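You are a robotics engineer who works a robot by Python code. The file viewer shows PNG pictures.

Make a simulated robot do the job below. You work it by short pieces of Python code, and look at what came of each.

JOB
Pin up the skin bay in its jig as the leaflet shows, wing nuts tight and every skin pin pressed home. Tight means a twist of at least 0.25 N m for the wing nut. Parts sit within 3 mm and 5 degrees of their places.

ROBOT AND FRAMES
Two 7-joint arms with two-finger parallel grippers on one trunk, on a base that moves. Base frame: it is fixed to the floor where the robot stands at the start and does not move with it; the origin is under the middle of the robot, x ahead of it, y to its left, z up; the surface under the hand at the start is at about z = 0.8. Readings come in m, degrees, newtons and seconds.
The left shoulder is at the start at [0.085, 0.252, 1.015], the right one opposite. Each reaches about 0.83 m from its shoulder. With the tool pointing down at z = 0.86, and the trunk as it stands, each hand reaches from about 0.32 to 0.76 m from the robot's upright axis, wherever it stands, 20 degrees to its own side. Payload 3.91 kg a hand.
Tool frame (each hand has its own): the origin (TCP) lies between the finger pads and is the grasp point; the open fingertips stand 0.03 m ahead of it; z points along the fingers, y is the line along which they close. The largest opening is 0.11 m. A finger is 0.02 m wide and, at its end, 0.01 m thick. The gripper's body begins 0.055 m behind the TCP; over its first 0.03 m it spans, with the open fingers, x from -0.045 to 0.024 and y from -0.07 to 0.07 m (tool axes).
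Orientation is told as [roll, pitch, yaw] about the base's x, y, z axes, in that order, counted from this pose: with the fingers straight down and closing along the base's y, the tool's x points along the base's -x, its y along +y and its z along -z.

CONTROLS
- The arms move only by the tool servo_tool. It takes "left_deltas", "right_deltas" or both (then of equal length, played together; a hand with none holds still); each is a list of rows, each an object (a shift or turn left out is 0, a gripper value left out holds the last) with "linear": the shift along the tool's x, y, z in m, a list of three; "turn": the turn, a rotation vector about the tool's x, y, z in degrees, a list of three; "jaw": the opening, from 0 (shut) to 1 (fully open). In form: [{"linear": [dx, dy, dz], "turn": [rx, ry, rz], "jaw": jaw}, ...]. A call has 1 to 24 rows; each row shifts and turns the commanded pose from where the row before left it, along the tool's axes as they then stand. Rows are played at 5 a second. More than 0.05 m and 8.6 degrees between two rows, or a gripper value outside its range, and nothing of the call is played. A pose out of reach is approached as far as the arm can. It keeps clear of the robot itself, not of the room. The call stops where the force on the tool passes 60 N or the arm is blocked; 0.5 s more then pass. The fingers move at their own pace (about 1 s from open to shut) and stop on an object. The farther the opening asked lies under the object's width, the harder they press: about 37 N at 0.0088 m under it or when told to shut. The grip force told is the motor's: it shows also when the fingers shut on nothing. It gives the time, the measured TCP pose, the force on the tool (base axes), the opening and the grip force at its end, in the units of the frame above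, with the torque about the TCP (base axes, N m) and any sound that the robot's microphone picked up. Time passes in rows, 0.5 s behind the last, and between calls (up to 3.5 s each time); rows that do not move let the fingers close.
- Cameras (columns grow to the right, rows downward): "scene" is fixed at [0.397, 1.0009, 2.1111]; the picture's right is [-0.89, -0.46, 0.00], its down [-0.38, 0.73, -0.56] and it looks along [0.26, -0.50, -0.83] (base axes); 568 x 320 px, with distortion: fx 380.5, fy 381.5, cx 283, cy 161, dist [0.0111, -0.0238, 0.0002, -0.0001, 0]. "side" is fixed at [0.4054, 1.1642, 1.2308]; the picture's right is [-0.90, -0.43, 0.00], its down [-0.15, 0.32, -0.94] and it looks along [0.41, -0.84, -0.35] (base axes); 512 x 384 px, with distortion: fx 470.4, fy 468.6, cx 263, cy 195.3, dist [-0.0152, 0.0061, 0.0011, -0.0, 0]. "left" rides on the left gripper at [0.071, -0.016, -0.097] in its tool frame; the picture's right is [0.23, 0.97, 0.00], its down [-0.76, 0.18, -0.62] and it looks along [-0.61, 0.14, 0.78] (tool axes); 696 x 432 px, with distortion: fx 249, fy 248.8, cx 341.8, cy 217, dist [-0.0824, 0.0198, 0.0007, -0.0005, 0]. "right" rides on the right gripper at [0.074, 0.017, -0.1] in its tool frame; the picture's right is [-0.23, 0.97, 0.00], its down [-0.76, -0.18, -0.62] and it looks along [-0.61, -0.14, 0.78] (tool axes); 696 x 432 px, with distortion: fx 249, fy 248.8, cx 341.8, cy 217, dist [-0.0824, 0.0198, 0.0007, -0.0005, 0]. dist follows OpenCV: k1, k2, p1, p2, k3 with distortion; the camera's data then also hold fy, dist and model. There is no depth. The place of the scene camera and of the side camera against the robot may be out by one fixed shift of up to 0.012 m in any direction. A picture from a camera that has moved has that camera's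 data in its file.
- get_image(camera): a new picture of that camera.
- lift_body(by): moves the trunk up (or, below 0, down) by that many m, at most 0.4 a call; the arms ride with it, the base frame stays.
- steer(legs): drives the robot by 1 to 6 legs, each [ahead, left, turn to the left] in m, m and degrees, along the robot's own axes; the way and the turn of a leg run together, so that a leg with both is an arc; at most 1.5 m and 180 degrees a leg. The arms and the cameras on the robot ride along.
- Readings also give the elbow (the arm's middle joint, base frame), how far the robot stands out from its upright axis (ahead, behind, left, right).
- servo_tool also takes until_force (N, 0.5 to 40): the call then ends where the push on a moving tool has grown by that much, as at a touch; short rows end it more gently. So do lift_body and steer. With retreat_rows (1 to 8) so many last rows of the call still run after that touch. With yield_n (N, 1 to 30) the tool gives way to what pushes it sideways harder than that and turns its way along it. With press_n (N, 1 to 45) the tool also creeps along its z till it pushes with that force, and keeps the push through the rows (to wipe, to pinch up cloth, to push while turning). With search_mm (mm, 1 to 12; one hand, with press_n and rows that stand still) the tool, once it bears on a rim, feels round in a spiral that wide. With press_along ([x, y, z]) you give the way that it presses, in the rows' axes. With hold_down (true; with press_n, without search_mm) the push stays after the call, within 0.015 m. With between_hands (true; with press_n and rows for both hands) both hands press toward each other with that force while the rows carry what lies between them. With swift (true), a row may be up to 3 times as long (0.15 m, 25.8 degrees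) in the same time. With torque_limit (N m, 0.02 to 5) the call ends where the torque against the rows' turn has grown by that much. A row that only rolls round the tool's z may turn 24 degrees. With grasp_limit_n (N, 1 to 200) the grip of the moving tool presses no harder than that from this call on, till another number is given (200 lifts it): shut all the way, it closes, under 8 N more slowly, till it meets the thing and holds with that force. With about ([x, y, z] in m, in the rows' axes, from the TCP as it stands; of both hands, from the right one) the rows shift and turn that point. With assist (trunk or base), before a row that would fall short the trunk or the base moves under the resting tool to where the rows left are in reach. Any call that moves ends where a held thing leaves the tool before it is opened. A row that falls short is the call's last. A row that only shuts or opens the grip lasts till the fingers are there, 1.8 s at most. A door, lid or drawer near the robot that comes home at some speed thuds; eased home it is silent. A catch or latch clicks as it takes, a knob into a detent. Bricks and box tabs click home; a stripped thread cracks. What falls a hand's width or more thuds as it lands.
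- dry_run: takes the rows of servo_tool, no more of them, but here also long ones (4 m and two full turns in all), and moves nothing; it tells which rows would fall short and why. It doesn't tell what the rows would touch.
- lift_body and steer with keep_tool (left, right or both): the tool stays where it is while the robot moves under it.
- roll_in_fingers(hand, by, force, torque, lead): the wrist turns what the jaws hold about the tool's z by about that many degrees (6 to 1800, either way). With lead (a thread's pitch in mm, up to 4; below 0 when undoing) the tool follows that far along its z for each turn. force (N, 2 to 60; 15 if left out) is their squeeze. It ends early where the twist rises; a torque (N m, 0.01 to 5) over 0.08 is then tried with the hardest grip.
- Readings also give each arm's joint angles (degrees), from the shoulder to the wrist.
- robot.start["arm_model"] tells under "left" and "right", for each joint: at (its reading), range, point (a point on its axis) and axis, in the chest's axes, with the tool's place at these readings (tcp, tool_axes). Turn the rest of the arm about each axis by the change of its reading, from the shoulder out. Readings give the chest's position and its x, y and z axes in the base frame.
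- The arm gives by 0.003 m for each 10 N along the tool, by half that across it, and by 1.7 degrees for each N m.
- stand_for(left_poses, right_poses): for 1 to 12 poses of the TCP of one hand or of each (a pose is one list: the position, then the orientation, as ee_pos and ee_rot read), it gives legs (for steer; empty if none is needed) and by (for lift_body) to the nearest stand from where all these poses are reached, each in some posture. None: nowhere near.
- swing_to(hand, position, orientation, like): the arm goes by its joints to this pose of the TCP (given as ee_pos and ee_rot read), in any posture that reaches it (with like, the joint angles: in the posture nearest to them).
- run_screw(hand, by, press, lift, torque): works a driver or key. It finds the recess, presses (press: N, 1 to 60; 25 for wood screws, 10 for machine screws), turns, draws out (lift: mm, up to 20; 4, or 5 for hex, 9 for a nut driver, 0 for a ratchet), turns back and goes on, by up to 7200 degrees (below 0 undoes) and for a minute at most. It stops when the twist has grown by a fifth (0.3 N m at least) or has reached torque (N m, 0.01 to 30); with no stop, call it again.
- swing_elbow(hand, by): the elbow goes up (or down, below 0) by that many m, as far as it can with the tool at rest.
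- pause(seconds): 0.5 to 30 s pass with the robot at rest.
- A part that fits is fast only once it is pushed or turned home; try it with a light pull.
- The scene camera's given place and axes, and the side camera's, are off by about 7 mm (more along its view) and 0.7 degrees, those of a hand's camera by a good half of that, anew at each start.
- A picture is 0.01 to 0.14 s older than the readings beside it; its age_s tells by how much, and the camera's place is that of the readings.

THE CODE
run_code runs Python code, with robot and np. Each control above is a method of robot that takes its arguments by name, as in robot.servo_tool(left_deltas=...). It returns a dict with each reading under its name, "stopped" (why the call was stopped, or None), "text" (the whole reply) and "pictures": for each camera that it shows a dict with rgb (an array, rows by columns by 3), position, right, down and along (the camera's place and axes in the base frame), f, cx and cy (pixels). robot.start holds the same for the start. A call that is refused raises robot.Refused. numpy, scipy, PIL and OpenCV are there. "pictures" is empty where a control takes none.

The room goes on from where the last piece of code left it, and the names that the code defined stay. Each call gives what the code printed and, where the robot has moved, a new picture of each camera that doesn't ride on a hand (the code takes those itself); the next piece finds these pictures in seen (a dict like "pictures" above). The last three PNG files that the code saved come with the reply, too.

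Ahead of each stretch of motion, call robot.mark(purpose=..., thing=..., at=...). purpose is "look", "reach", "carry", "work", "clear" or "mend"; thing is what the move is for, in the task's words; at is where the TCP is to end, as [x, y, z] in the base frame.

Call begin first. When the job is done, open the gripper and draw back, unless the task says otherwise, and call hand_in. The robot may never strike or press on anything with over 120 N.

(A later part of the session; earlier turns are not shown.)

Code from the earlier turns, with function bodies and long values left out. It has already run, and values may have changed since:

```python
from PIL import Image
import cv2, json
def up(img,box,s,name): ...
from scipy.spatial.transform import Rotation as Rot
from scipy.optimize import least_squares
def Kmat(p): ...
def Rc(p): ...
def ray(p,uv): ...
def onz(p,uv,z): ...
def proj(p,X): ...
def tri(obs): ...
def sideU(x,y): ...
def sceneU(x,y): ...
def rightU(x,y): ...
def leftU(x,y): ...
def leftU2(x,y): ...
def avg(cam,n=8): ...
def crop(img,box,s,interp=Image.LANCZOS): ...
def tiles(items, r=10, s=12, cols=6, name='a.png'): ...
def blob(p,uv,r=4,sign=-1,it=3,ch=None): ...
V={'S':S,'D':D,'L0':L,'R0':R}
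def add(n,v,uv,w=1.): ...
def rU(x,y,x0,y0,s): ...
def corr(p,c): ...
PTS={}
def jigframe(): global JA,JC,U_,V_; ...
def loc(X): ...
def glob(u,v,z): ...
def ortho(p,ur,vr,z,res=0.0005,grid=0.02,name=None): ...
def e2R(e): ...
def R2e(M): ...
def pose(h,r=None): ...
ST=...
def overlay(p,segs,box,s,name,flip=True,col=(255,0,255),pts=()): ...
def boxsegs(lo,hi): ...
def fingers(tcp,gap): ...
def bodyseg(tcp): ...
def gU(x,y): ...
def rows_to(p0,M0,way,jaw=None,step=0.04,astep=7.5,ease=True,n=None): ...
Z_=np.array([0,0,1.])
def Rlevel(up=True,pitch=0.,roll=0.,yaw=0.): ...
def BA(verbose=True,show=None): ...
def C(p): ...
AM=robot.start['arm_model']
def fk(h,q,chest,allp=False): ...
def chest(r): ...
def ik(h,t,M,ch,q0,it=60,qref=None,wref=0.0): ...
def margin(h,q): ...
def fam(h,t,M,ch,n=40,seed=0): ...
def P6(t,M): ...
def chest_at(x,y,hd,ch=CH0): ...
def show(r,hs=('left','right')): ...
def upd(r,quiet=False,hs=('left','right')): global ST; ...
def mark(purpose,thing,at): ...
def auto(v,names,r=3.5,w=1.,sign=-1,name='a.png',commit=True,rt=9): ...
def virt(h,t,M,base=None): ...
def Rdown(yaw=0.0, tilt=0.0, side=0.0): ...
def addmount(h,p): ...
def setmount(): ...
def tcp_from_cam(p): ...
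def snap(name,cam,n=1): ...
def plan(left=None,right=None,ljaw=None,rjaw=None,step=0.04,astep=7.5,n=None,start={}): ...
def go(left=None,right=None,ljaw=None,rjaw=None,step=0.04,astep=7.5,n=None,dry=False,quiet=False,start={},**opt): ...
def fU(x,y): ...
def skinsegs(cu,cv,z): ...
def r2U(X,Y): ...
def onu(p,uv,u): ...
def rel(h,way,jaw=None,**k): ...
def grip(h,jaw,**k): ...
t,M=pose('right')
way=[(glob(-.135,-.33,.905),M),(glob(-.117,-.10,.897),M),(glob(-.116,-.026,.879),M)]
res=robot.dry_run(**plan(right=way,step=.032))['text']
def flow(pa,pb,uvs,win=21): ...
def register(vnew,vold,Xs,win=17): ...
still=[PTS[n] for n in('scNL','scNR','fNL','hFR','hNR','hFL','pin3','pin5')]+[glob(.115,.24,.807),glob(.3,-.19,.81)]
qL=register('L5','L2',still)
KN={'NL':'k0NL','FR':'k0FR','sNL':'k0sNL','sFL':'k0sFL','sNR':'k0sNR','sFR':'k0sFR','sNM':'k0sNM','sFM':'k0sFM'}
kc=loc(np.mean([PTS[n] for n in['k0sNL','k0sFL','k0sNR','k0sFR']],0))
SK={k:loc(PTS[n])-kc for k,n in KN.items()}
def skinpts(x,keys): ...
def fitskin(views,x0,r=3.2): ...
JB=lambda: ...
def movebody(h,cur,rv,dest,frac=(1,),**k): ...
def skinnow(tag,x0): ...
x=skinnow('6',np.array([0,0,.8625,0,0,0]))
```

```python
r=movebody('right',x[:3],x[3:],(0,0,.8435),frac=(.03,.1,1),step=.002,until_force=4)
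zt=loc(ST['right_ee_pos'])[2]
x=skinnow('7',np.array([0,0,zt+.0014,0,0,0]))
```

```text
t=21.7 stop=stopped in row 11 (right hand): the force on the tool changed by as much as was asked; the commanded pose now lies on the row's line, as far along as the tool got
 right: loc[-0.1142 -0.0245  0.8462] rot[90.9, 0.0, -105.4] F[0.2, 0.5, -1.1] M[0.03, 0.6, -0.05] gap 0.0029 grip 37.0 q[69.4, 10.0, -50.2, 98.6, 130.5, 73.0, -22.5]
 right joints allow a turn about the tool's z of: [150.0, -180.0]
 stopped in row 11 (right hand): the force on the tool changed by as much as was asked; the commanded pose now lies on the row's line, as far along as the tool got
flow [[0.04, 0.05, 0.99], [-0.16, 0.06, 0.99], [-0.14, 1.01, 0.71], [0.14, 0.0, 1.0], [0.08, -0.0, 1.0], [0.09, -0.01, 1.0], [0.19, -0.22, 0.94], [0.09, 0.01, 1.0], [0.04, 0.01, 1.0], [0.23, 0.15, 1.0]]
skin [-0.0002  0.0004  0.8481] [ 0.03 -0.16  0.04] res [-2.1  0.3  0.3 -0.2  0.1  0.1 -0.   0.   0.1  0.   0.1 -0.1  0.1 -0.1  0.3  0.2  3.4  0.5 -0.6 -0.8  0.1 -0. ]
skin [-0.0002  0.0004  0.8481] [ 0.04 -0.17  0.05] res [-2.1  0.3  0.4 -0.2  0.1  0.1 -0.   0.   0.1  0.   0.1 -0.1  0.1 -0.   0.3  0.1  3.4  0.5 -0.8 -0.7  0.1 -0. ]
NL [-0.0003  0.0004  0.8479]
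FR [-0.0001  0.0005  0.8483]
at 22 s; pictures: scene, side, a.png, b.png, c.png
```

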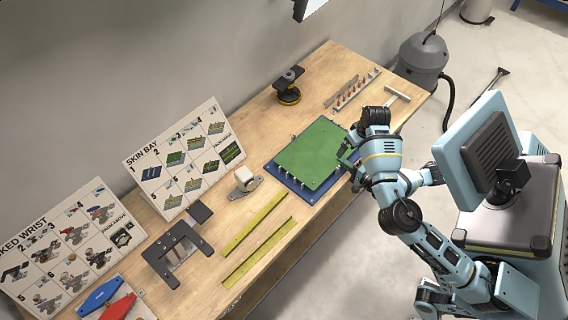

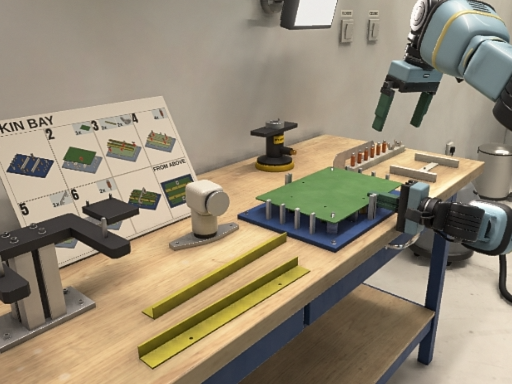

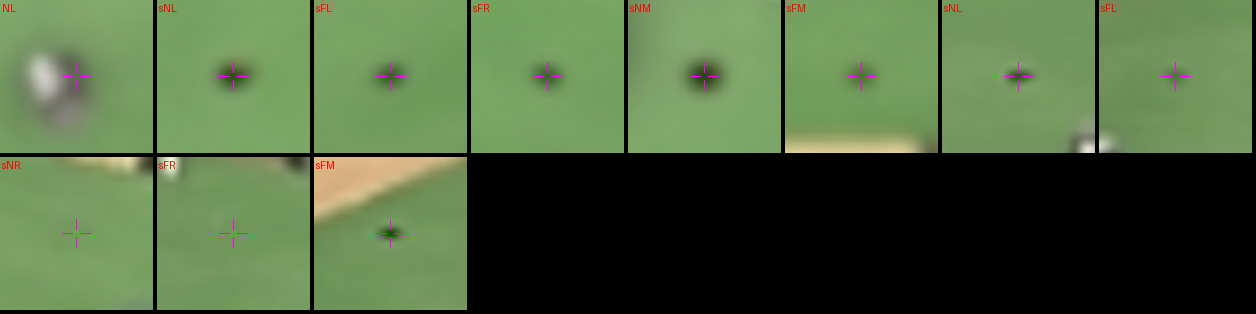

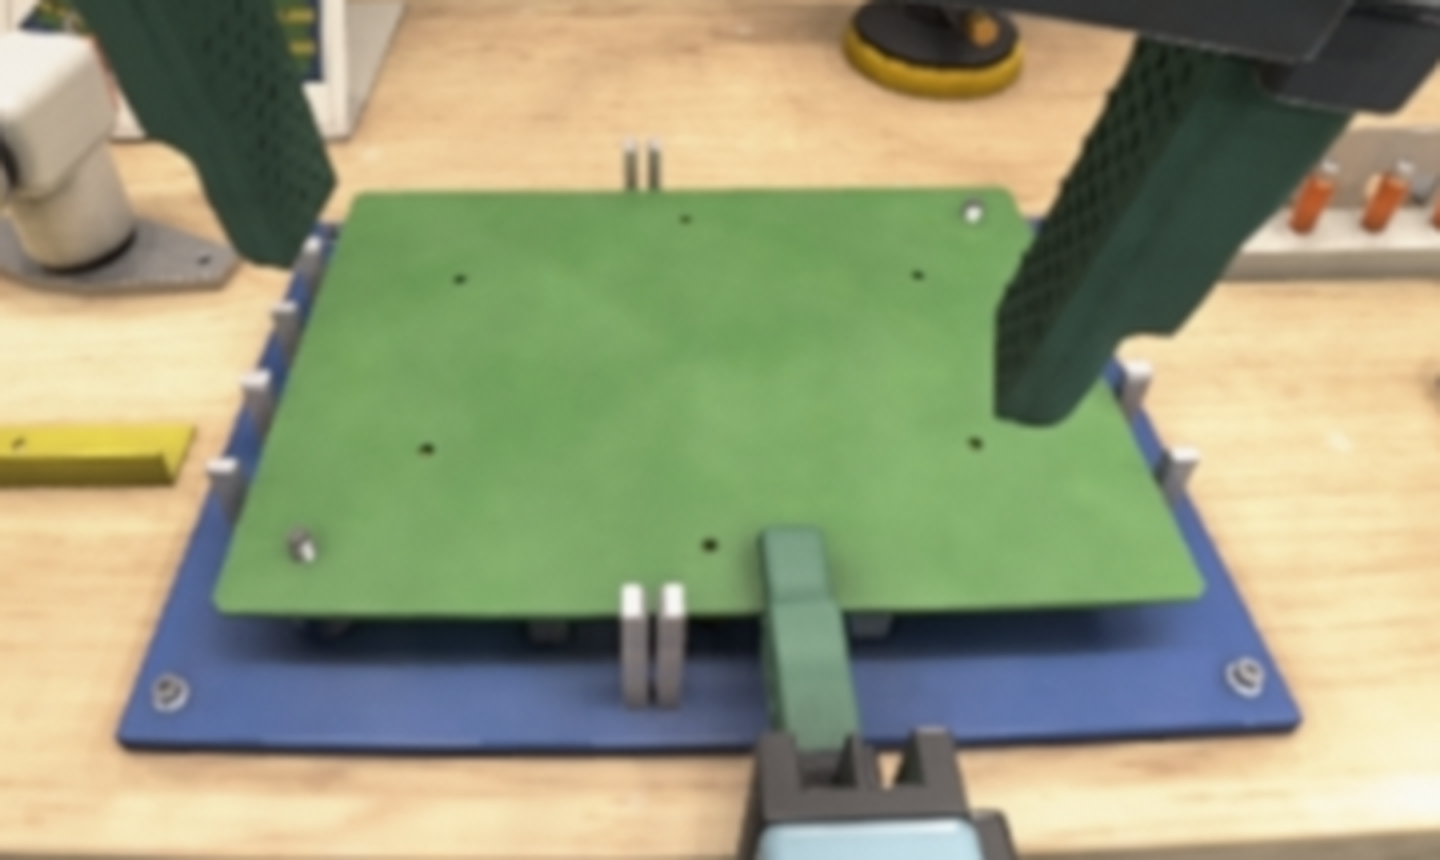

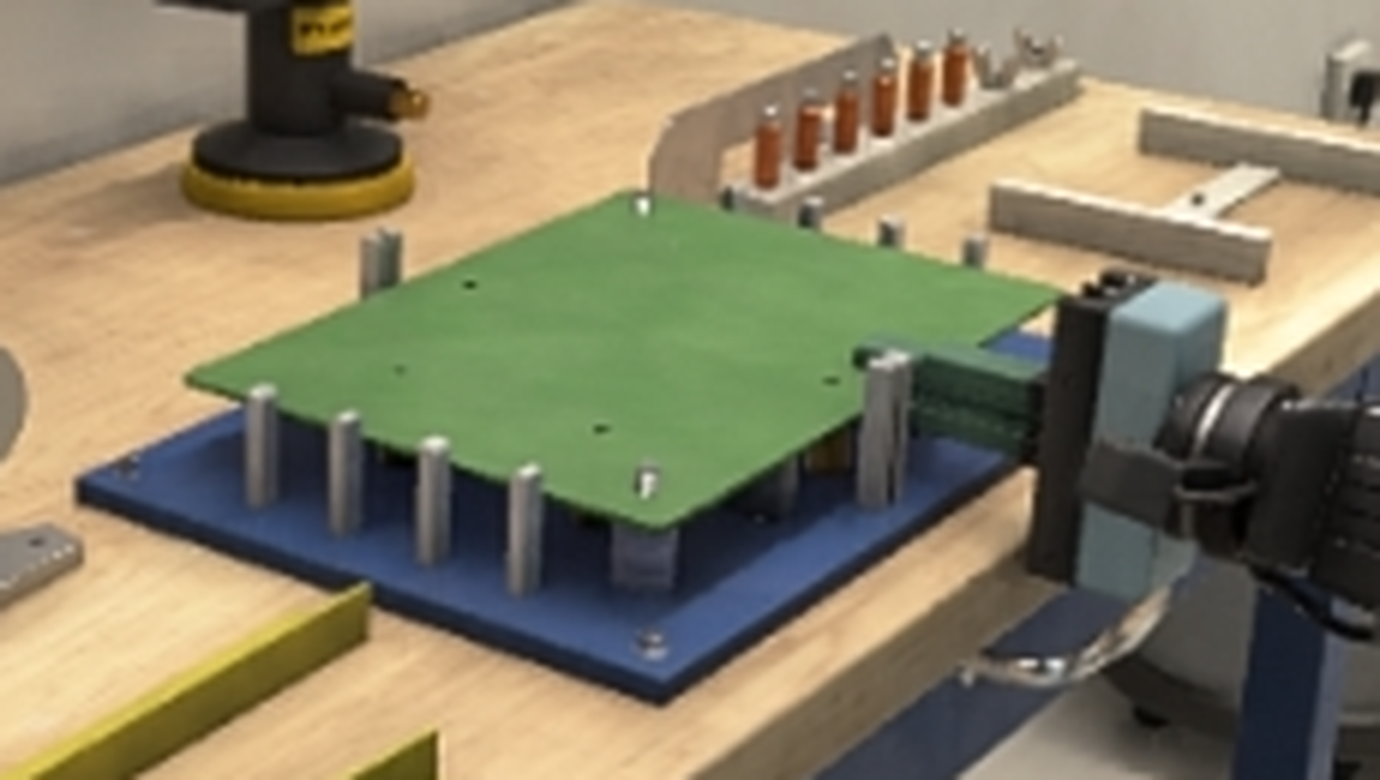

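```python
mark('clear','skin',glob(-.175,-.025,.846))
r=grip('right',.13)
r=rel('right',[(-.06,0,0)],step=.02)
snap('L8','left',3);snap('D8','side',3);snap('S8','scene',3)
qL=register('L8','L2',still+[PTS['fNR']])
for i in range(2): x=fitskin([(qL,['sNR','sNL','sFL','sFR','sNM','sFM'],1),(C('D8'),['sNL','sFL','sFM','sNM'],.7)],x)
Image.fromarray(crop(V['S']['rgb'],(370,170,568,320),7)).save('b.png')
Image.fromarray(crop(V['S8']['rgb'],(330,120,568,320),6)).save('c.png')
```

```text
t=23.0 stop=None
 right: loc[-0.1119 -0.0231  0.8437] rot[90.9, 0.0, -105.4] F[0.2, 0.8, 0.2] M[0.03, -0.02, 0.02] gap 0.0139 grip 0.0 q[69.4, 10.0, -50.2, 98.2, 130.5, 72.7, -22.2]
 right joints allow a turn about the tool's z of: [150.0, -180.0]
t=24.5 stop=None
 right: loc[-0.1764 -0.0239  0.8455] rot[90.9, 0.0, -105.4] F[0.6, 0.6, -0.2] M[0.03, -0.02, -0.01] gap 0.0139 grip 0.1 q[64.1, 9.7, -53.5, 108.0, 126.2, 79.4, -25.7]
 right joints allow a turn about the tool's z of: [160.0, -180.0]
flow [[-0.06, 0.1, 0.99], [-0.07, 0.03, 0.99], [-0.21, 0.97, 0.73], [-0.14, 0.03, 1.0], [-0.08, 0.03, 1.0], [-0.06, 0.06, 1.0], [0.24, -0.3, 0.94], [0.08, 0.02, 1.0], [-0.02, -0.02, 1.0], [0.11, -0.03, 1.0], [-0.05, 0.42, 0.6]]
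skin [-0.      0.0004  0.8472] [ 0.    0.15 -0.02] res [ 0.1  0.  -0.2  0.  -0.1 -0.1 -0.  -0.1  0.1  0.   0.1 -0.   0.1  0.1  0.  -0.1 -0.1 -0.3  0.1 -0.1]
skin [-0.      0.0004  0.8472] [ 0.    0.17 -0.02] res [ 0.1  0.  -0.2  0.  -0.1 -0.1 -0.  -0.1  0.1 -0.   0.1  0.   0.1  0.1  0.  -0.1 -0.1 -0.3  0.1 -0.2]
at 24 s; pictures: scene, side, a.png, b.png, c.png
```

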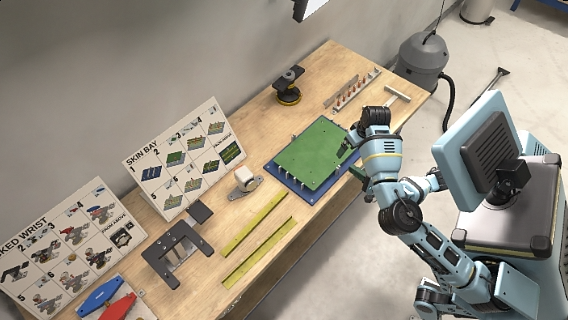

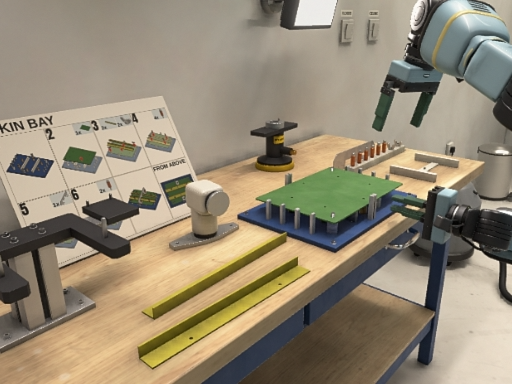

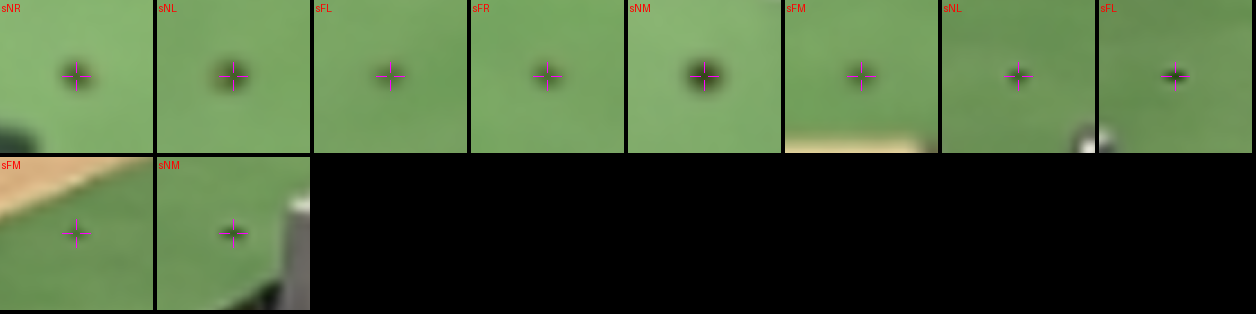

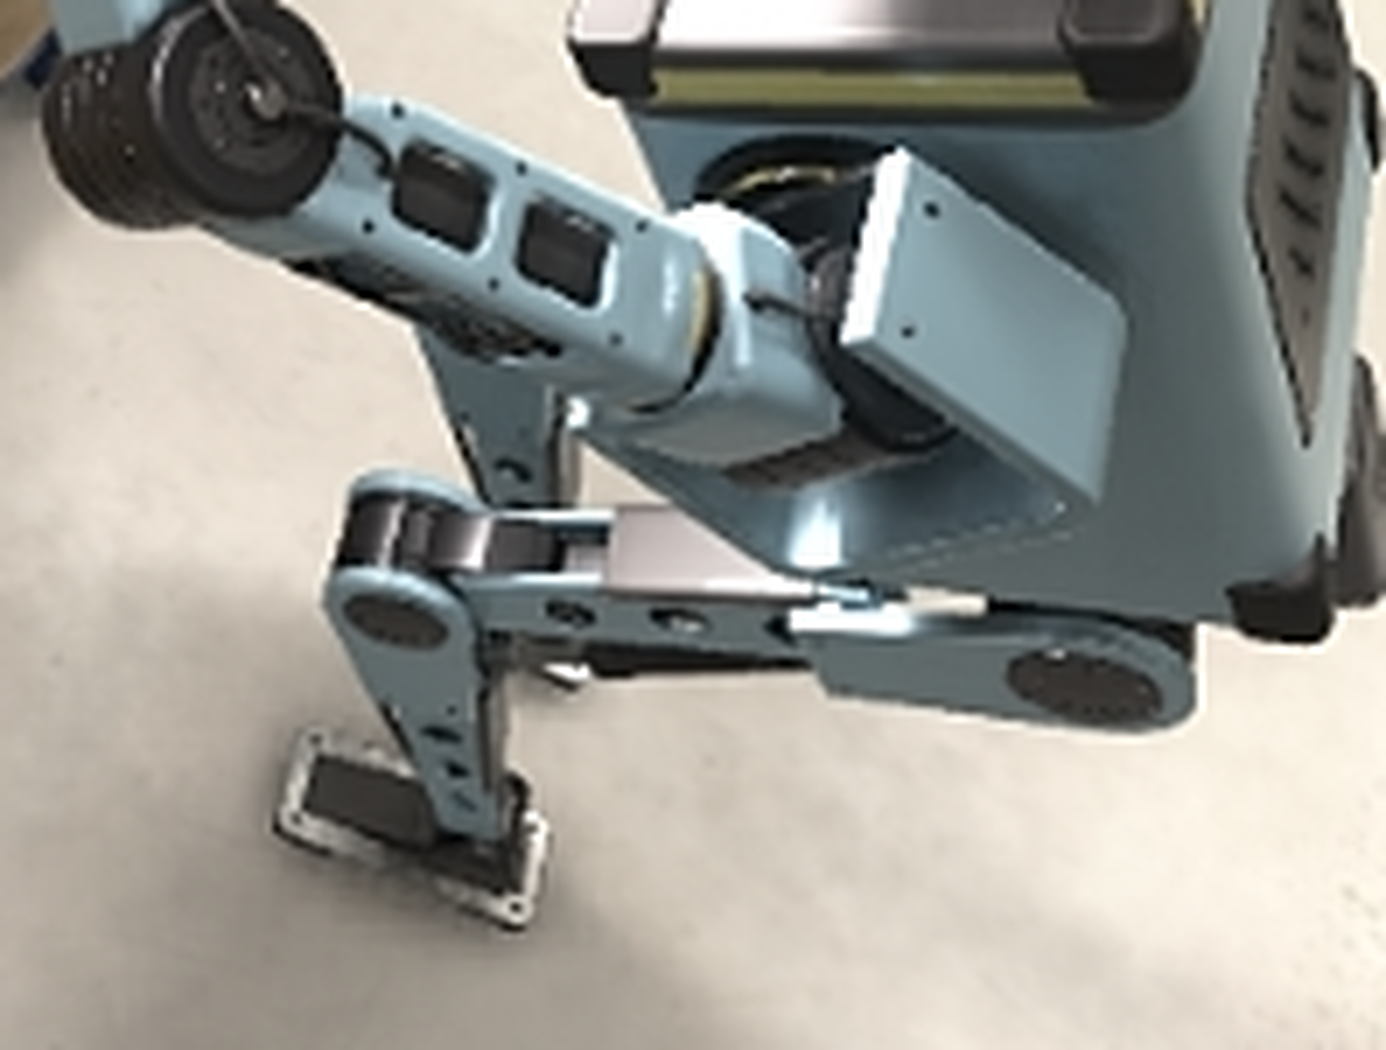

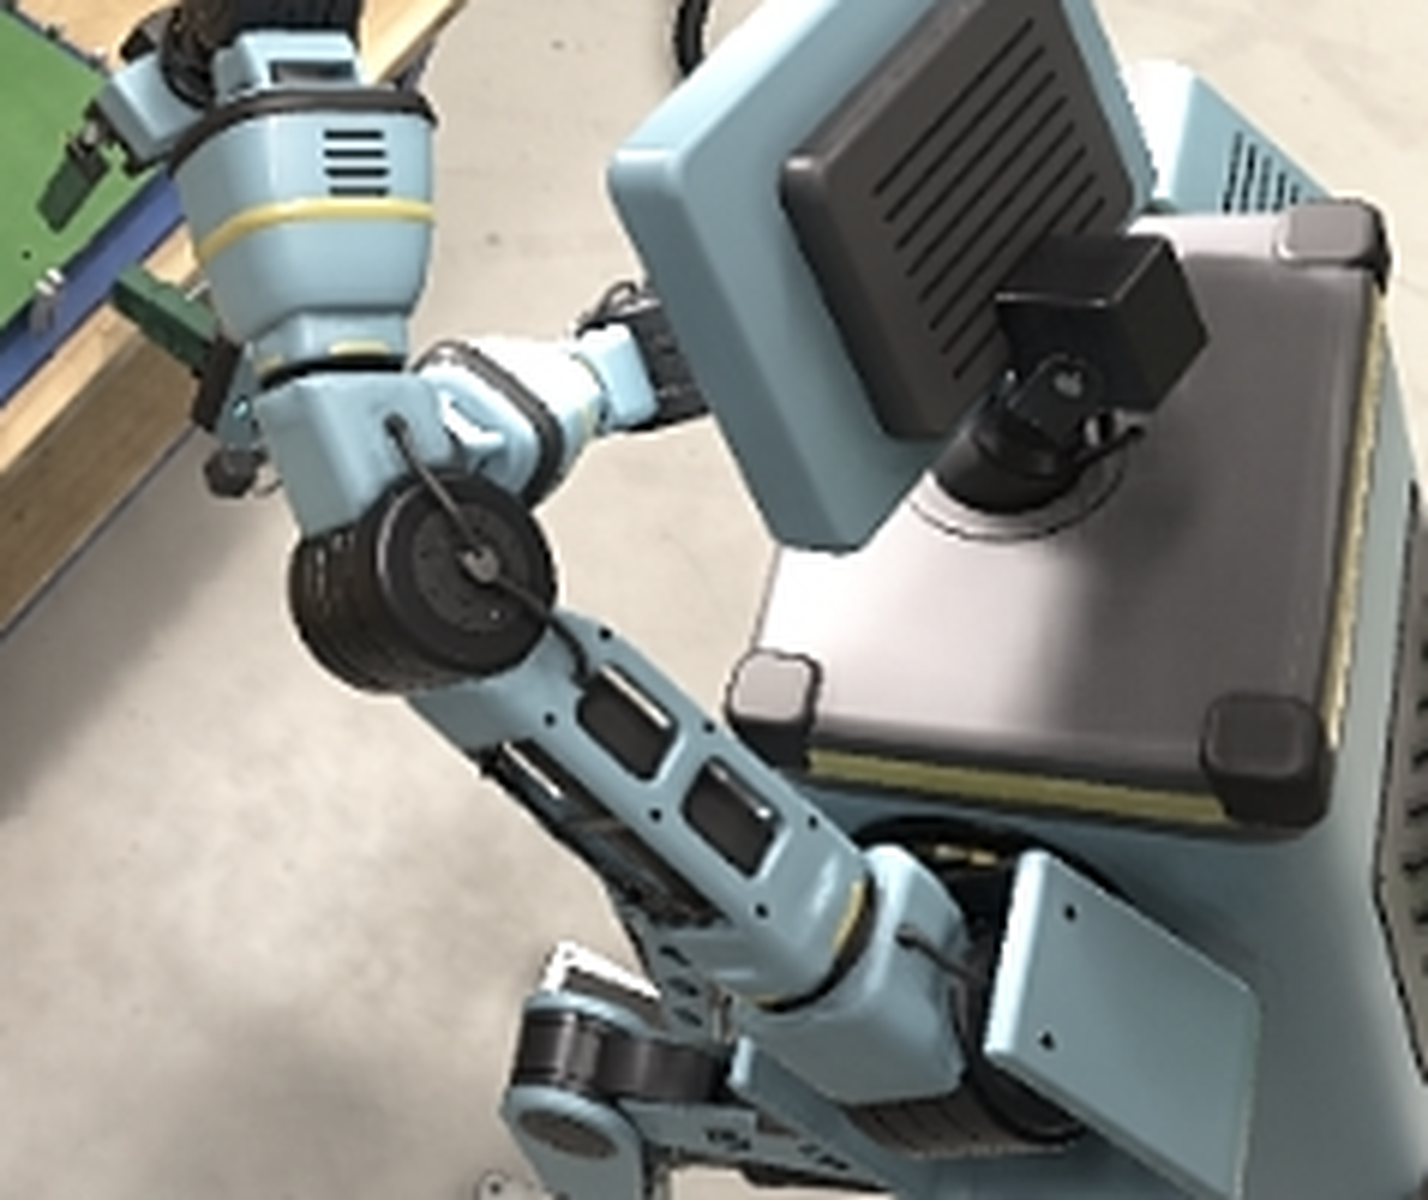

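```python
def U(x,y,x0,y0,s): return (x0+(x+.5)/s-.5,y0+(y+.5)/s-.5)
a=C('S');b=dict(C('S8'));b['position']=b['position']-np.array([-.0515,.2204,0])
print('knee',tri([(a,U(395,620,370,170,7)),(b,U(567,1135,330,120,6))]))
print('toe',onz(a,U(275,825,370,170,7),.02),onz(b,U(565,945,330,120,6),.02))
print('chest top front',tri([(a,U(612,15,370,170,7)),(b,U(772,685,330,120,6))]))
ortho(C('L8'),(-.17,.05),(.19,.62),0.803,0.0003,.02,name='a.png')
ortho(C('S8'),(0.03,.25),(-.66,-.2),0.80,0.0003,.02,name='b.png')
Image.fromarray(crop(V['D8']['rgb'],(125,220,325,380),7)).save('c.png')
```

```text
knee (array([0.1278, 0.1631, 0.4455]), [0.0002, 0.0002])
toe [0.0969 0.1522 0.02  ] [ 0.0915 -0.1605  0.02  ]
chest top front (array([0.2155, 0.1378, 1.0622]), [0.0005, 0.0005])
at 24 s; pictures: a.png, b.png, c.png
```

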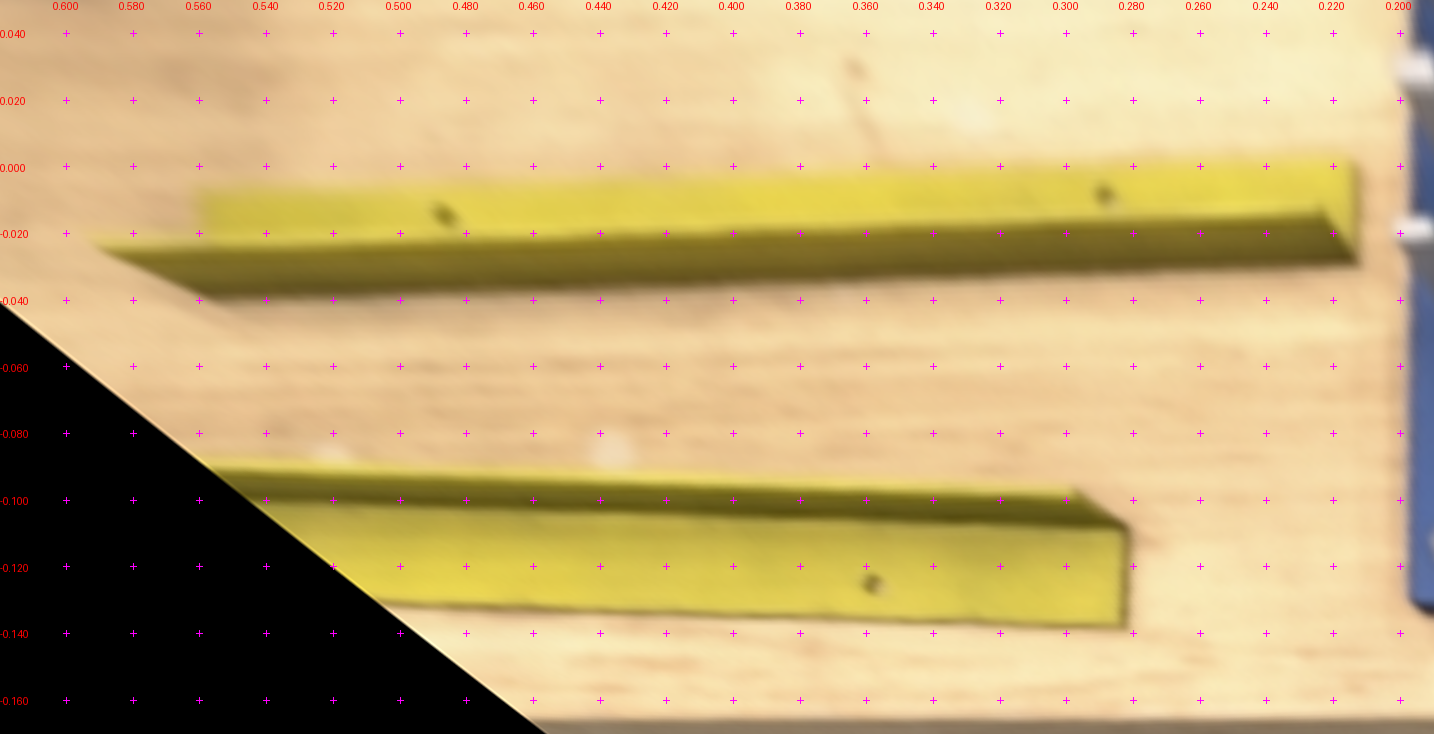

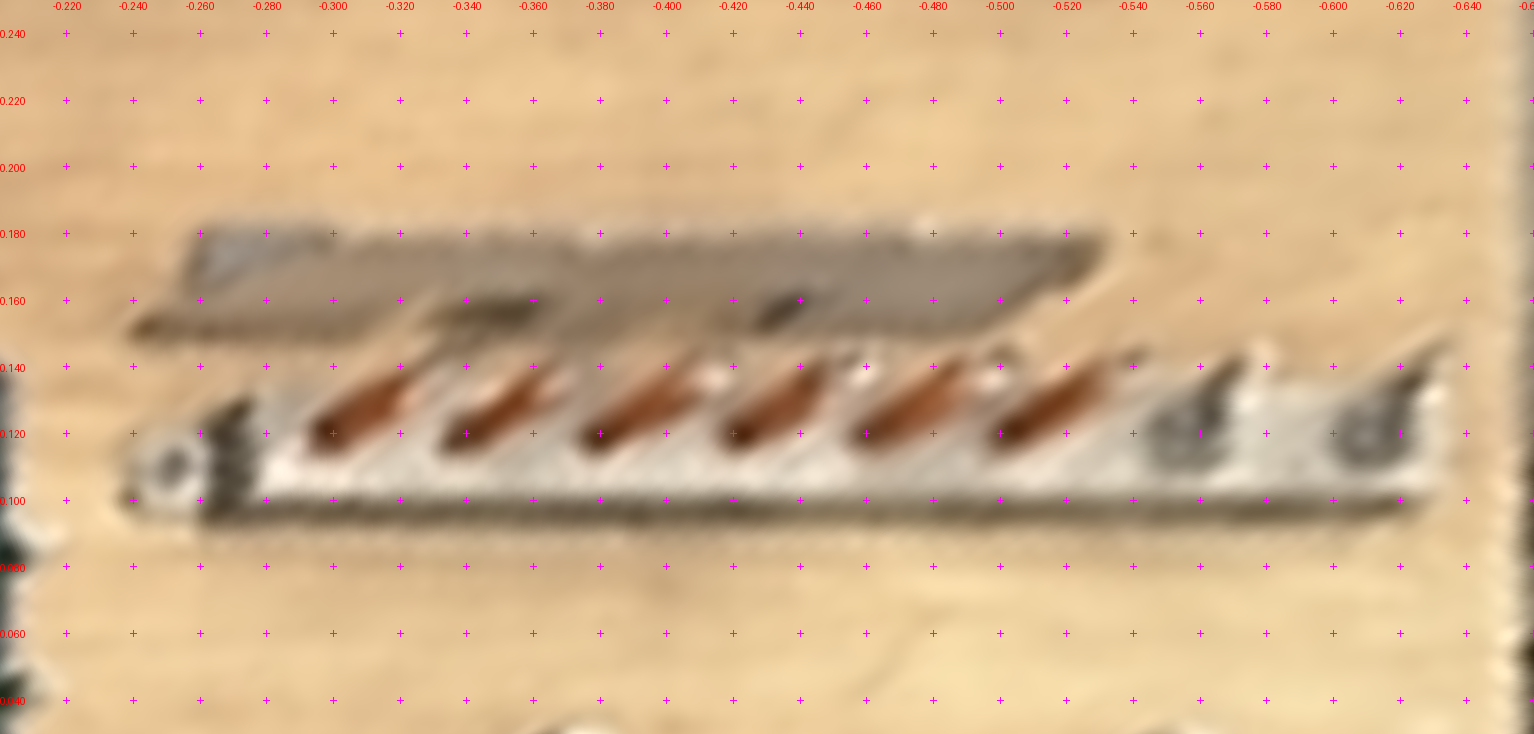

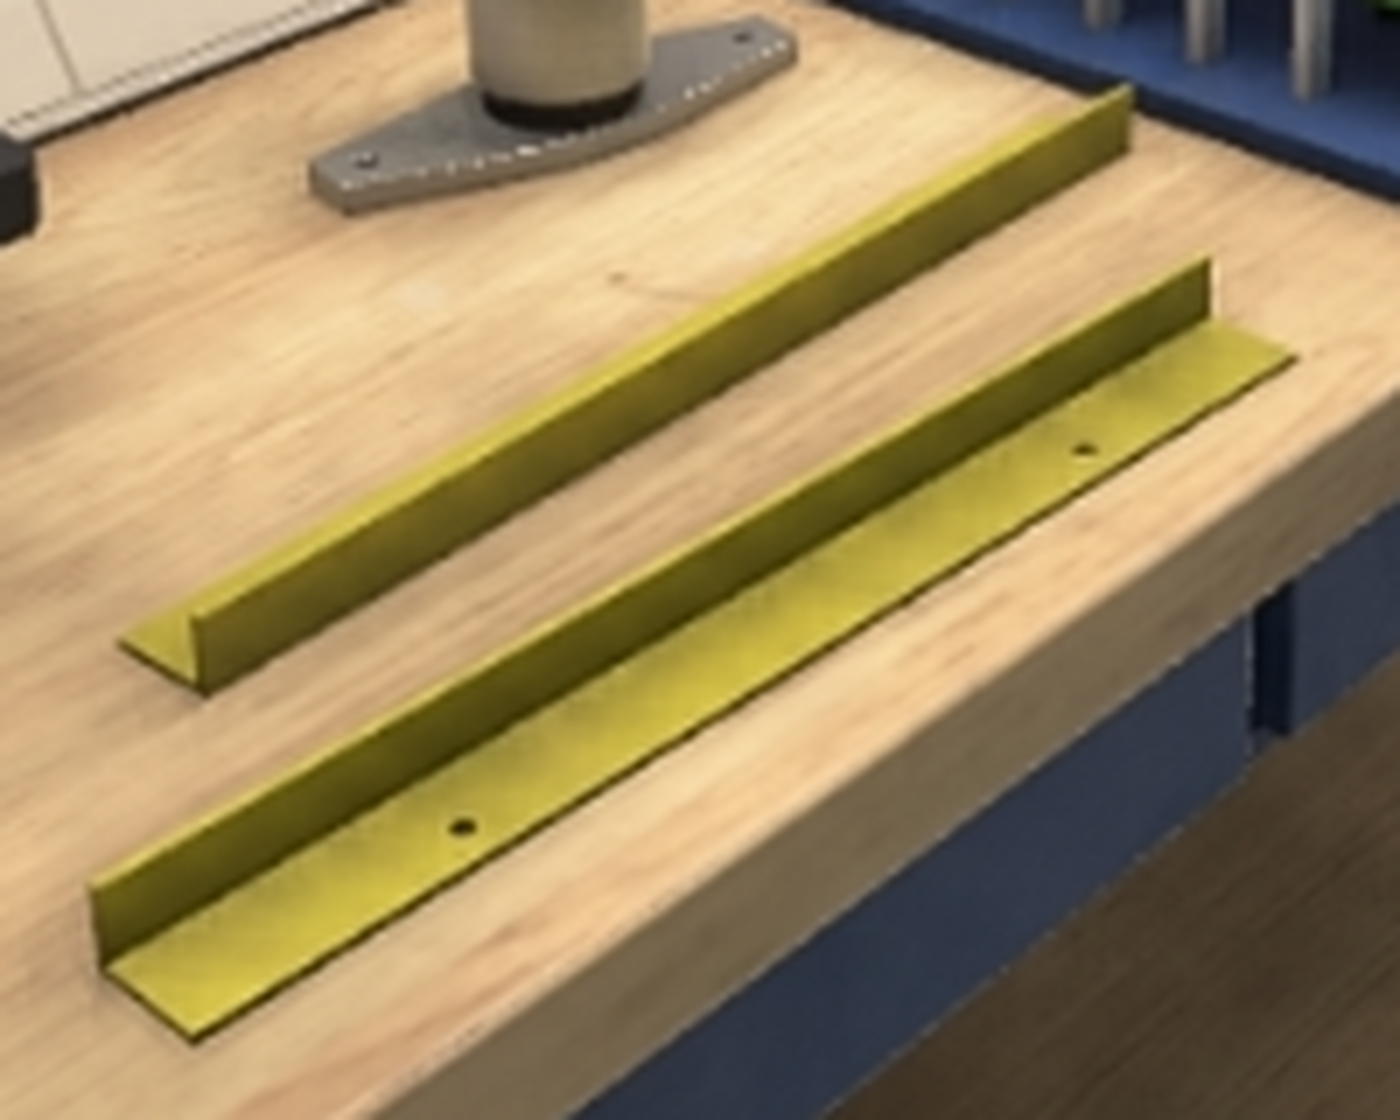

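```python
CH=chest(ST);print(ST['robot x, y, heading'],CH[0],loc([*ST['robot x, y, heading'][:2],0]))
dB=0.28*U_+0.0*V_
CHB=(CH[0]+dB,CH[1])
def best(h,t,M,ch,sg,n=16):
    F=[q for q in fam(h,t,M,ch,n=n) if q[5]*sg>0]
    return (F[0].round(0),round(margin(h,F[0])),loc(fk(h,F[0],ch,True)[2][3]).round(2)) if F else None
for nm,p,yaw in [('far',(-.033,.363,.835),90),('near',(-.103,.433,.835),90),('putF',(.025,-.025,.882),90),('putN',(-.025,-.025,.882),90),('putNhigh',(-.025,-.025,.95),90),('studL',(-.088,.135,.885),0)]:
    print('L',nm,best('left',glob(*p),Rdown(yaw),CHB,1))
for nm,p,yaw in [('nut2',(.107,-.585,.855),0),('nut2h',(.107,-.585,.93),0),('studL',(-.088,.135,.885),0),('studLh',(-.088,.135,.94),0),('studR',(.088,-.135,.885),0),('pinFL',(.046,.1,.90),0),('pinFLh',(.046,.1,.95),0),('frame',(.15,-.365,.86),90),('frameput',(0,.02,.97),0),('pinFM',(.086,0,.95),90)]:
    print('R',nm,best('right',glob(*p),Rdown(yaw),CHB,-1))
```

```text
[-0.0515, 0.2207, 0.3] [0.0175 0.2222 1.0275] [-0.7673 -0.1011  0.    ]
L far (array([-14., 147.,  24.,  94., -51.,  55., -78.]), 0, array([-0.3 ,  0.39,  1.18]))
L near (array([ 165.,   -9.,  142.,  100.,   47.,   49., -161.]), 5, array([-0.2 ,  0.21,  1.21]))
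L putF (array([122.,  -0., -76.,  78., -96., 103., -28.]), 12, array([-0.14,  0.22,  1.01]))
L putN (array([122.,   4., -77.,  91., -93., 103., -19.]), 12, array([-0.15,  0.25,  1.01]))
L putNhigh (array([122.,  -0., -65.,  88., -94., 115., -19.]), 0, array([-0.15,  0.23,  1.01]))
L studL (array([ 170.,   22., -132.,  116.,  -56.,   58., -128.]), 0, array([-0.27,  0.33,  1.23]))
R nut2 (array([ 117.,    8.,   76.,   83.,  -80., -104.,  -74.]), 11, array([-0.01, -0.31,  0.98]))
R nut2h (array([ 20., 107.,  13.,  80., 106., -91.,  10.]), 24, array([-0.2 , -0.61,  1.11]))
R studL None
R studLh None
R studR None
R pinFL None
R pinFLh None
R frame (array([-11., 129.,  29.,  91., 118., -68., -54.]), 18, array([-0.1 , -0.51,  1.15]))
R frameput None
R pinFM None
at 24 s; pictures: none, as the robot has not moved
```

```python
def _rod(a,th):
    K=np.array([[0,-a[2],a[1]],[a[2],0,-a[0]],[-a[1],a[0],0]]);return np.eye(3)+np.sin(th)*K+(1-np.cos(th))*K@K
_A={h:(np.array(AM[h]['axis'])/np.linalg.norm(AM[h]['axis'],axis=1)[:,None],np.array(AM[h]['point']),np.array(AM[h]['at']),np.array(AM[h]['tcp']),np.array(AM[h]['tool_axes']).T) for h in AM}
def fk(h,q,ch,allp=False):
    A,Pp,at,tcp,TA=_A[h];Rr=ch[1].copy();tt=np.array(ch[0],float);pts=[];ax=[]
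    for j in range(7):
        pts.append(Rr@Pp[j]+tt);ax.append(Rr@A[j]);Rj=_rod(A[j],np.radians(q[j]-at[j]))
        tt=tt+Rr@(Pp[j]-Rj@Pp[j]);Rr=Rr@Rj
    t=Rr@tcp+tt;M=Rr@TA
    return (t,M,np.array(pts),np.array(ax)) if allp else (t,M)
def ik2(h,t,M,ch,q0,wq=0.):
    rg=np.array(AM[h]['range']);q0=np.array(q0,float)
    def f(q):
        a,A=fk(h,q,ch);m=np.minimum(q-rg[:,0],rg[:,1]-q)
        return np.r_[(t-a)*2000,cv2.Rodrigues(M@A.T)[0].ravel()*600,np.exp(-m/15),wq*(q-q0)/50]
    s=least_squares(f,np.clip(q0,rg[:,0]+1,rg[:,1]-1),bounds=(rg[:,0],rg[:,1]),max_nfev=150)
    return s.x,np.linalg.norm(s.fun[:6])<1
SEED={'right':[[40,70,20,80,120,-90,30],[100,30,60,80,110,-95,30]],'left':[[140,20,-76,76,-72,100,-60],[60,70,-30,90,-100,90,-30]]}
def best(h,t,M,ch):
    o=[]
    for s in SEED[h]:
        q,ok=ik2(h,t,M,ch,s)
        if ok:o.append((q.round(0),round(margin(h,q)),loc(fk(h,q,ch,True)[2][3]).round(2)))
    return max(o,key=lambda a:a[1]) if o else None
for du,dv in((.28,0),(.29,.04)):
  dB=du*U_+dv*V_;CHB=(CH[0]+dB,CH[1]);print(du,dv)
  for nm,p,yaw in [('far',(-.033,.363,.835),90),('near',(-.103,.433,.835),90),('putF',(.025,-.025,.882),90),('putNhigh',(-.025,-.025,.95),90),('studL',(-.088,.135,.885),0)]:
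    print('L',nm,best('left',glob(*p),Rdown(yaw),CHB))
  for nm,p,yaw in [('nut2',(.107,-.585,.855),0),('nut2h',(.107,-.585,.93),0),('studL',(-.088,.135,.885),0),('studLh',(-.088,.135,.94),0),('studR',(.088,-.135,.885),0),('pinFL',(.046,.1,.90),0),('pinFLh',(.046,.1,.95),0),('frame',(.15,-.365,.86),90),('frameput',(0,.02,.97),0),('pinFM',(.086,0,.95),90)]:
    print('R',nm,best('right',glob(*p),Rdown(yaw),CHB))
```

```text
0.28 0
L far (array([125.,  53., -88.,  94., -90.,  92., -65.]), 23, array([-0.32,  0.46,  1.02]))
L near (array([122.,  68., -84., 100., -91.,  93., -73.]), 22, array([-0.41,  0.49,  1.01]))
L putF (array([130.,   1., -87.,  78., -86.,  94., -28.]), 21, array([-0.15,  0.23,  1.05]))
L putNhigh (array([139.,   5., -85.,  88., -76.,  96., -21.]), 19, array([-0.16,  0.25,  1.1 ]))
L studL (array([ 138.,   35.,  -94.,  116.,  -79.,   88., -115.]), 27, array([-0.24,  0.4 ,  1.08]))
R nut2 (array([ 13., 101.,  15.,  83., 101., -84.,  12.]), 31, array([-0.2 , -0.62,  1.07]))
R nut2h (array([ 17., 104.,  20.,  80., 103., -94.,  11.]), 21, array([-0.2 , -0.61,  1.09]))
R studL (array([133.,  -6., -88.,  82.,  98., -92., 104.]), 17, array([-0.04, -0.17,  1.06]))
R studLh (array([137.,  -7., -84.,  79., 102., -96., 103.]), 16, array([-0.05, -0.17,  1.09]))
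R studR (array([131.,  39., -89.,  97.,  96., -95.,  75.]), 20, array([-0.02, -0.42,  1.05]))
R pinFL (array([133.,  -1., -88.,  65.,  96., -95.,  81.]), 20, array([-0.03, -0.2 ,  1.06]))
R pinFLh (array([137.,  -2., -86.,  61.,  99., -99.,  80.]), 16, array([-0.04, -0.19,  1.09]))
R frame (array([ 111.,   63.,  -65.,   91.,   84., -103.,  -48.]), 12, array([-0.09, -0.54,  0.99]))
R frameput (array([142.,  14., -88.,  89., 107., -97.,  91.]), 18, array([-0.02, -0.28,  1.12]))
R pinFM (array([138.,  15., -88.,  75., 100., -98., -13.]), 17, array([-0.01, -0.29,  1.09]))
0.29 0.04
L far (array([124.,  52., -87., 100., -90.,  92., -58.]), 23, array([-0.31,  0.5 ,  1.01]))
L near (array([119.,  68., -81., 108., -91.,  94., -66.]), 21, array([-0.39,  0.53,  1.  ]))
L putF (array([131.,  -5., -87.,  76., -85.,  94., -25.]), 18, array([-0.13,  0.24,  1.05]))
L putNhigh (array([144.,  -1., -90.,  86., -71.,  91., -19.]), 22, array([-0.15,  0.26,  1.12]))
L studL (array([ 138.,   29.,  -93.,  117.,  -79.,   88., -108.]), 27, array([-0.21,  0.42,  1.08]))
R nut2 (array([ 22.,  97.,  10.,  79.,  97., -88.,   6.]), 27, array([-0.2 , -0.59,  1.05]))
R nut2h (array([ 25., 102.,  14.,  76., 101., -96.,   5.]), 19, array([-0.2 , -0.58,  1.08]))
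R studL (array([127.,   0., -82.,  94.,  93., -97., 109.]), 18, array([-0.02, -0.16,  1.03]))
R studLh (array([139.,   0., -85.,  91., 104., -95., 107.]), 20, array([-0.02, -0.17,  1.1 ]))
R studR (array([132.,  46., -89., 103.,  96., -95.,  74.]), 20, array([-0.03, -0.42,  1.05]))
R pinFL (array([132.,   7., -86.,  77.,  95., -96.,  86.]), 19, array([-0.  , -0.2 ,  1.06]))
R pinFLh (array([140.,   6., -90.,  74., 104., -96.,  84.]), 19, array([-0.01, -0.2 ,  1.1 ]))
R frame (array([  99.,   65.,  -49.,   92.,   80., -107.,  -53.]), 8, array([-0.1 , -0.52,  0.96]))
R frameput (array([143.,  21., -88.,  98., 108., -96.,  94.]), 19, array([-0.01, -0.29,  1.12]))
R pinFM (array([142.,  22., -94.,  85., 106., -94., -12.]), 21, array([-0.01, -0.29,  1.11]))
at 24 s; pictures: none, as the robot has not moved
```

```python
dB=.28*U_+.02*V_
tR=glob(.09,-.55,.94)-dB;MR=Rdown(0)
q0=np.array(ST['right_joint angles'])
qR,ok=ik2('right',tR,MR,CH,[30,90,10,80,110,-90,20],wq=.3);print(qR.round(0),ok)
for s in np.linspace(0,1,11):
    t,M,pts,ax=fk('right',q0+(qR-q0)*s,CH,True);print(loc(t+.03*M[:,2]).round(3),loc(t+M@[.074,.017,-.1]).round(3),loc(pts[5]).round(3),loc(pts[3]).round(3))
Lw=[(glob(-.033,.363,.95)-dB,Rdown(90))]
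go(Lw,ljaw=.22,dry=True)
```

```text
[ 24. 101.  19.  86. 100. -98.  15.] True
[-0.146 -0.023  0.847] [-0.277  0.051  0.862] [-0.366 -0.023  0.844] [-0.438 -0.303  0.735]
[-0.097 -0.073  0.835] [-0.233 -0.009  0.828] [-0.314 -0.091  0.806] [-0.444 -0.361  0.733]
[-0.063 -0.124  0.822] [-0.204 -0.077  0.797] [-0.274 -0.17   0.779] [-0.454 -0.418  0.742]
[-0.044 -0.176  0.808] [-0.189 -0.153  0.774] [-0.245 -0.256  0.769] [-0.466 -0.472  0.76 ]
[-0.038 -0.229  0.793] [-0.185 -0.233  0.761] [-0.225 -0.343  0.776] [-0.478 -0.52   0.788]
[-0.044 -0.285  0.779] [-0.191 -0.315  0.763] [-0.213 -0.424  0.803] [-0.488 -0.562  0.825]
[-0.06  -0.346  0.772] [-0.203 -0.394  0.783] [-0.206 -0.493  0.847] [-0.497 -0.595  0.87 ]
[-0.085 -0.411  0.777] [-0.219 -0.463  0.824] [-0.202 -0.545  0.907] [-0.502 -0.618  0.92 ]
[-0.117 -0.475  0.8  ] [-0.235 -0.516  0.883] [-0.198 -0.576  0.978] [-0.502 -0.63   0.973]
[-0.153 -0.531  0.845] [-0.251 -0.548  0.957] [-0.194 -0.585  1.054] [-0.498 -0.632  1.027]
[-0.19 -0.57  0.91] [-0.264 -0.553  1.04 ] [-0.19 -0.57  1.13] [-0.49  -0.622  1.08 ]
16 rows every row is in reach
at 24 s; pictures: scene, side
```

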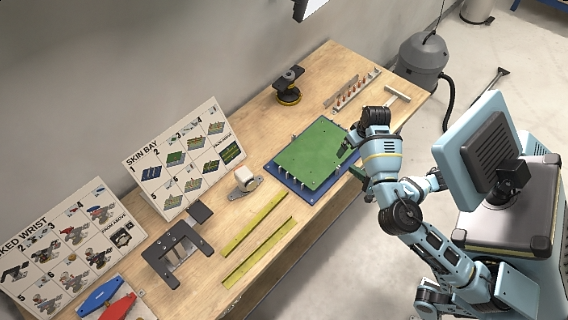

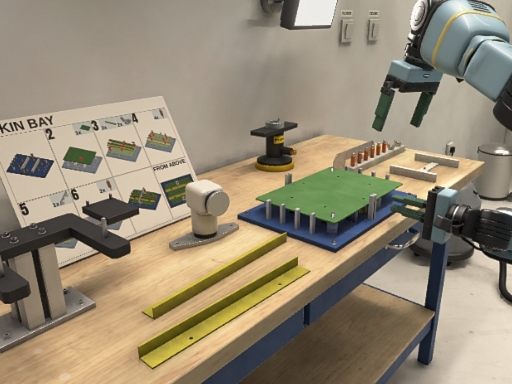

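```python
t,M=pose('right')
Rw=[(glob(-.195,-.10,.90),M),(glob(-.16,-.42,1.01),Rlevel(True,pitch=8))]
res=robot.dry_run(**plan(Lw,Rw,ljaw=.22,rjaw=.3))['text'];print(res)
if 'every row' in res:
    mark('reach','far stringer',glob(-.033,.363,.836))
    r=go(Lw,Rw,ljaw=.22,rjaw=.3)
    q0=np.array(ST['right_joint angles']);CH=chest(ST)
    qR,ok=ik2('right',tR,MR,CH,qR,wq=.3);print(qR.round(0),ok)
    for s in np.linspace(0,1,11):
        t,M,pts,ax=fk('right',q0+(qR-q0)*s,CH,True);print(loc(t+.03*M[:,2]).round(3),loc(t+M@[.074,.017,-.1]).round(3),loc(pts[5]).round(3),loc(pts[3]).round(3))
```

```text
right hand would fall short: row 10, 11, 12, 13, 14, 15, 16 (row 10: joint 4, 5 at its end (1 is at the shoulder); short by 0.031 m and 1.0 degrees; another posture of the arm reaches the last pose; with assist the robot looks for a place from which the rows are in reach)
at 24 s; pictures: scene, side
```

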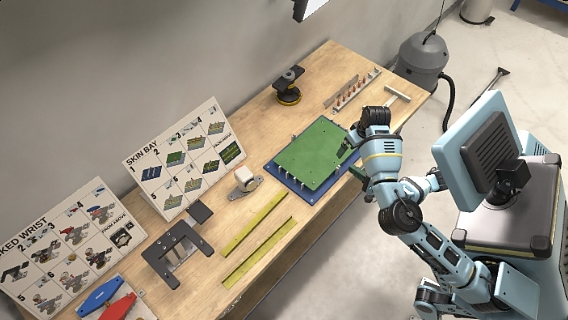

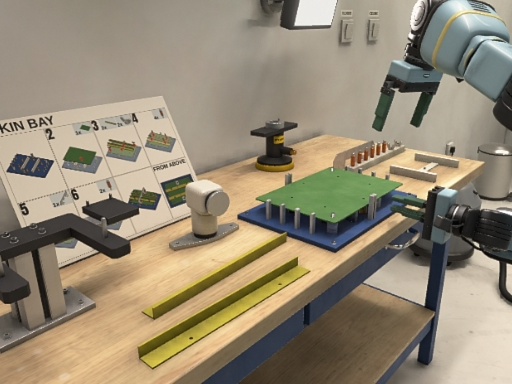

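```python
q0=np.array(ST['right_joint angles']);t0_,M0_=pose('right')
def simswing(h,qa,qb,ch):
    P_=np.array([loc((lambda t,M:t+.03*M[:,2])(*fk(h,qa+(qb-qa)*s,ch))) for s in np.linspace(0,1,21)]);return P_
for (u,v,z,pitch,yaw,roll) in [(-.13,-.25,.98,0,0,0),(-.12,-.33,1.0,0,0,0),(-.13,-.30,1.0,0,10,0),(-.12,-.25,1.03,0,10,0),(-.14,-.2,1.05,0,20,0),(-.13,-.3,.96,20,20,0),(-.12,-.4,.97,10,0,0)]:
    M=Rlevel(True,pitch=pitch,yaw=yaw,roll=roll);t=glob(u,v,z)
    Rw=[(glob(-.185,-.07,.90),M0_),(t,M)]
    res=robot.dry_run(**plan(Lw,Rw))['text'][:70]
    qa=q0.copy()
    for s in np.linspace(0,1,8): qa,ok=ik('right',t0_+(t-t0_)*s,Rot.from_rotvec(s*Rot.from_matrix(M@M0_.T).as_rotvec()).as_matrix()@M0_,CH,qa)
    P_=simswing('right',qa,qR,CH);print((u,v,z,pitch,yaw),res,qa.round(0),'lowest',P_[P_[:,2].argmin()].round(3),'maxu',P_[:,0].max().round(3))
```

```text
(-0.13, -0.25, 0.98, 0, 0) every row is in reach [ 62.  39. -21. 134. 164.  76. -42.] lowest [-0.135 -0.468  0.881] maxu -0.066
(-0.12, -0.33, 1.0, 0, 0) right hand would fall short: row 13, 14, 15, 16 (row 13: joint 5 at it [ 60.  65. -18. 135. 164.  69. -23.] lowest [-0.152 -0.507  0.896] maxu -0.078
(-0.13, -0.3, 1.0, 0, 10) right hand would fall short: row 12, 13, 14, 15, 16 (row 12: joint 5 a [ 93.  80. -60. 136. 164.  60.  -4.] lowest [-0.157 -0.514  0.898] maxu -0.092
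(-0.12, -0.25, 1.03, 0, 10) right hand would fall short: row 12, 13, 14, 15, 16 (row 12: joint 5 a [ 64.  19.   0. 135. 164.  74. -75.] lowest [-0.149 -0.499  0.888] maxu -0.079
(-0.14, -0.2, 1.05, 0, 20) right hand would fall short: row 12, 13, 14, 15, 16 (row 12: joint 5 a [  76.  -23.   22.  137.  164.   84. -125.] lowest [-0.143 -0.49   0.892] maxu -0.083
(-0.13, -0.3, 0.96, 20, 20) right hand would fall short: row 10, 11, 12, 13, 14, 15, 16 (row 10: j [  99.  -23.   60.  132.  164.  104. -157.] lowest [-0.19 -0.57  0.91] maxu -0.088
(-0.12, -0.4, 0.97, 10, 0) right hand would fall short: row 11, 12, 13, 14, 15, 16 (row 11: joint [ -8.  87.  41. 134. 164.  58.  -6.] lowest [-0.152 -0.503  0.9  ] maxu -0.085
at 24 s; pictures: scene, side
```

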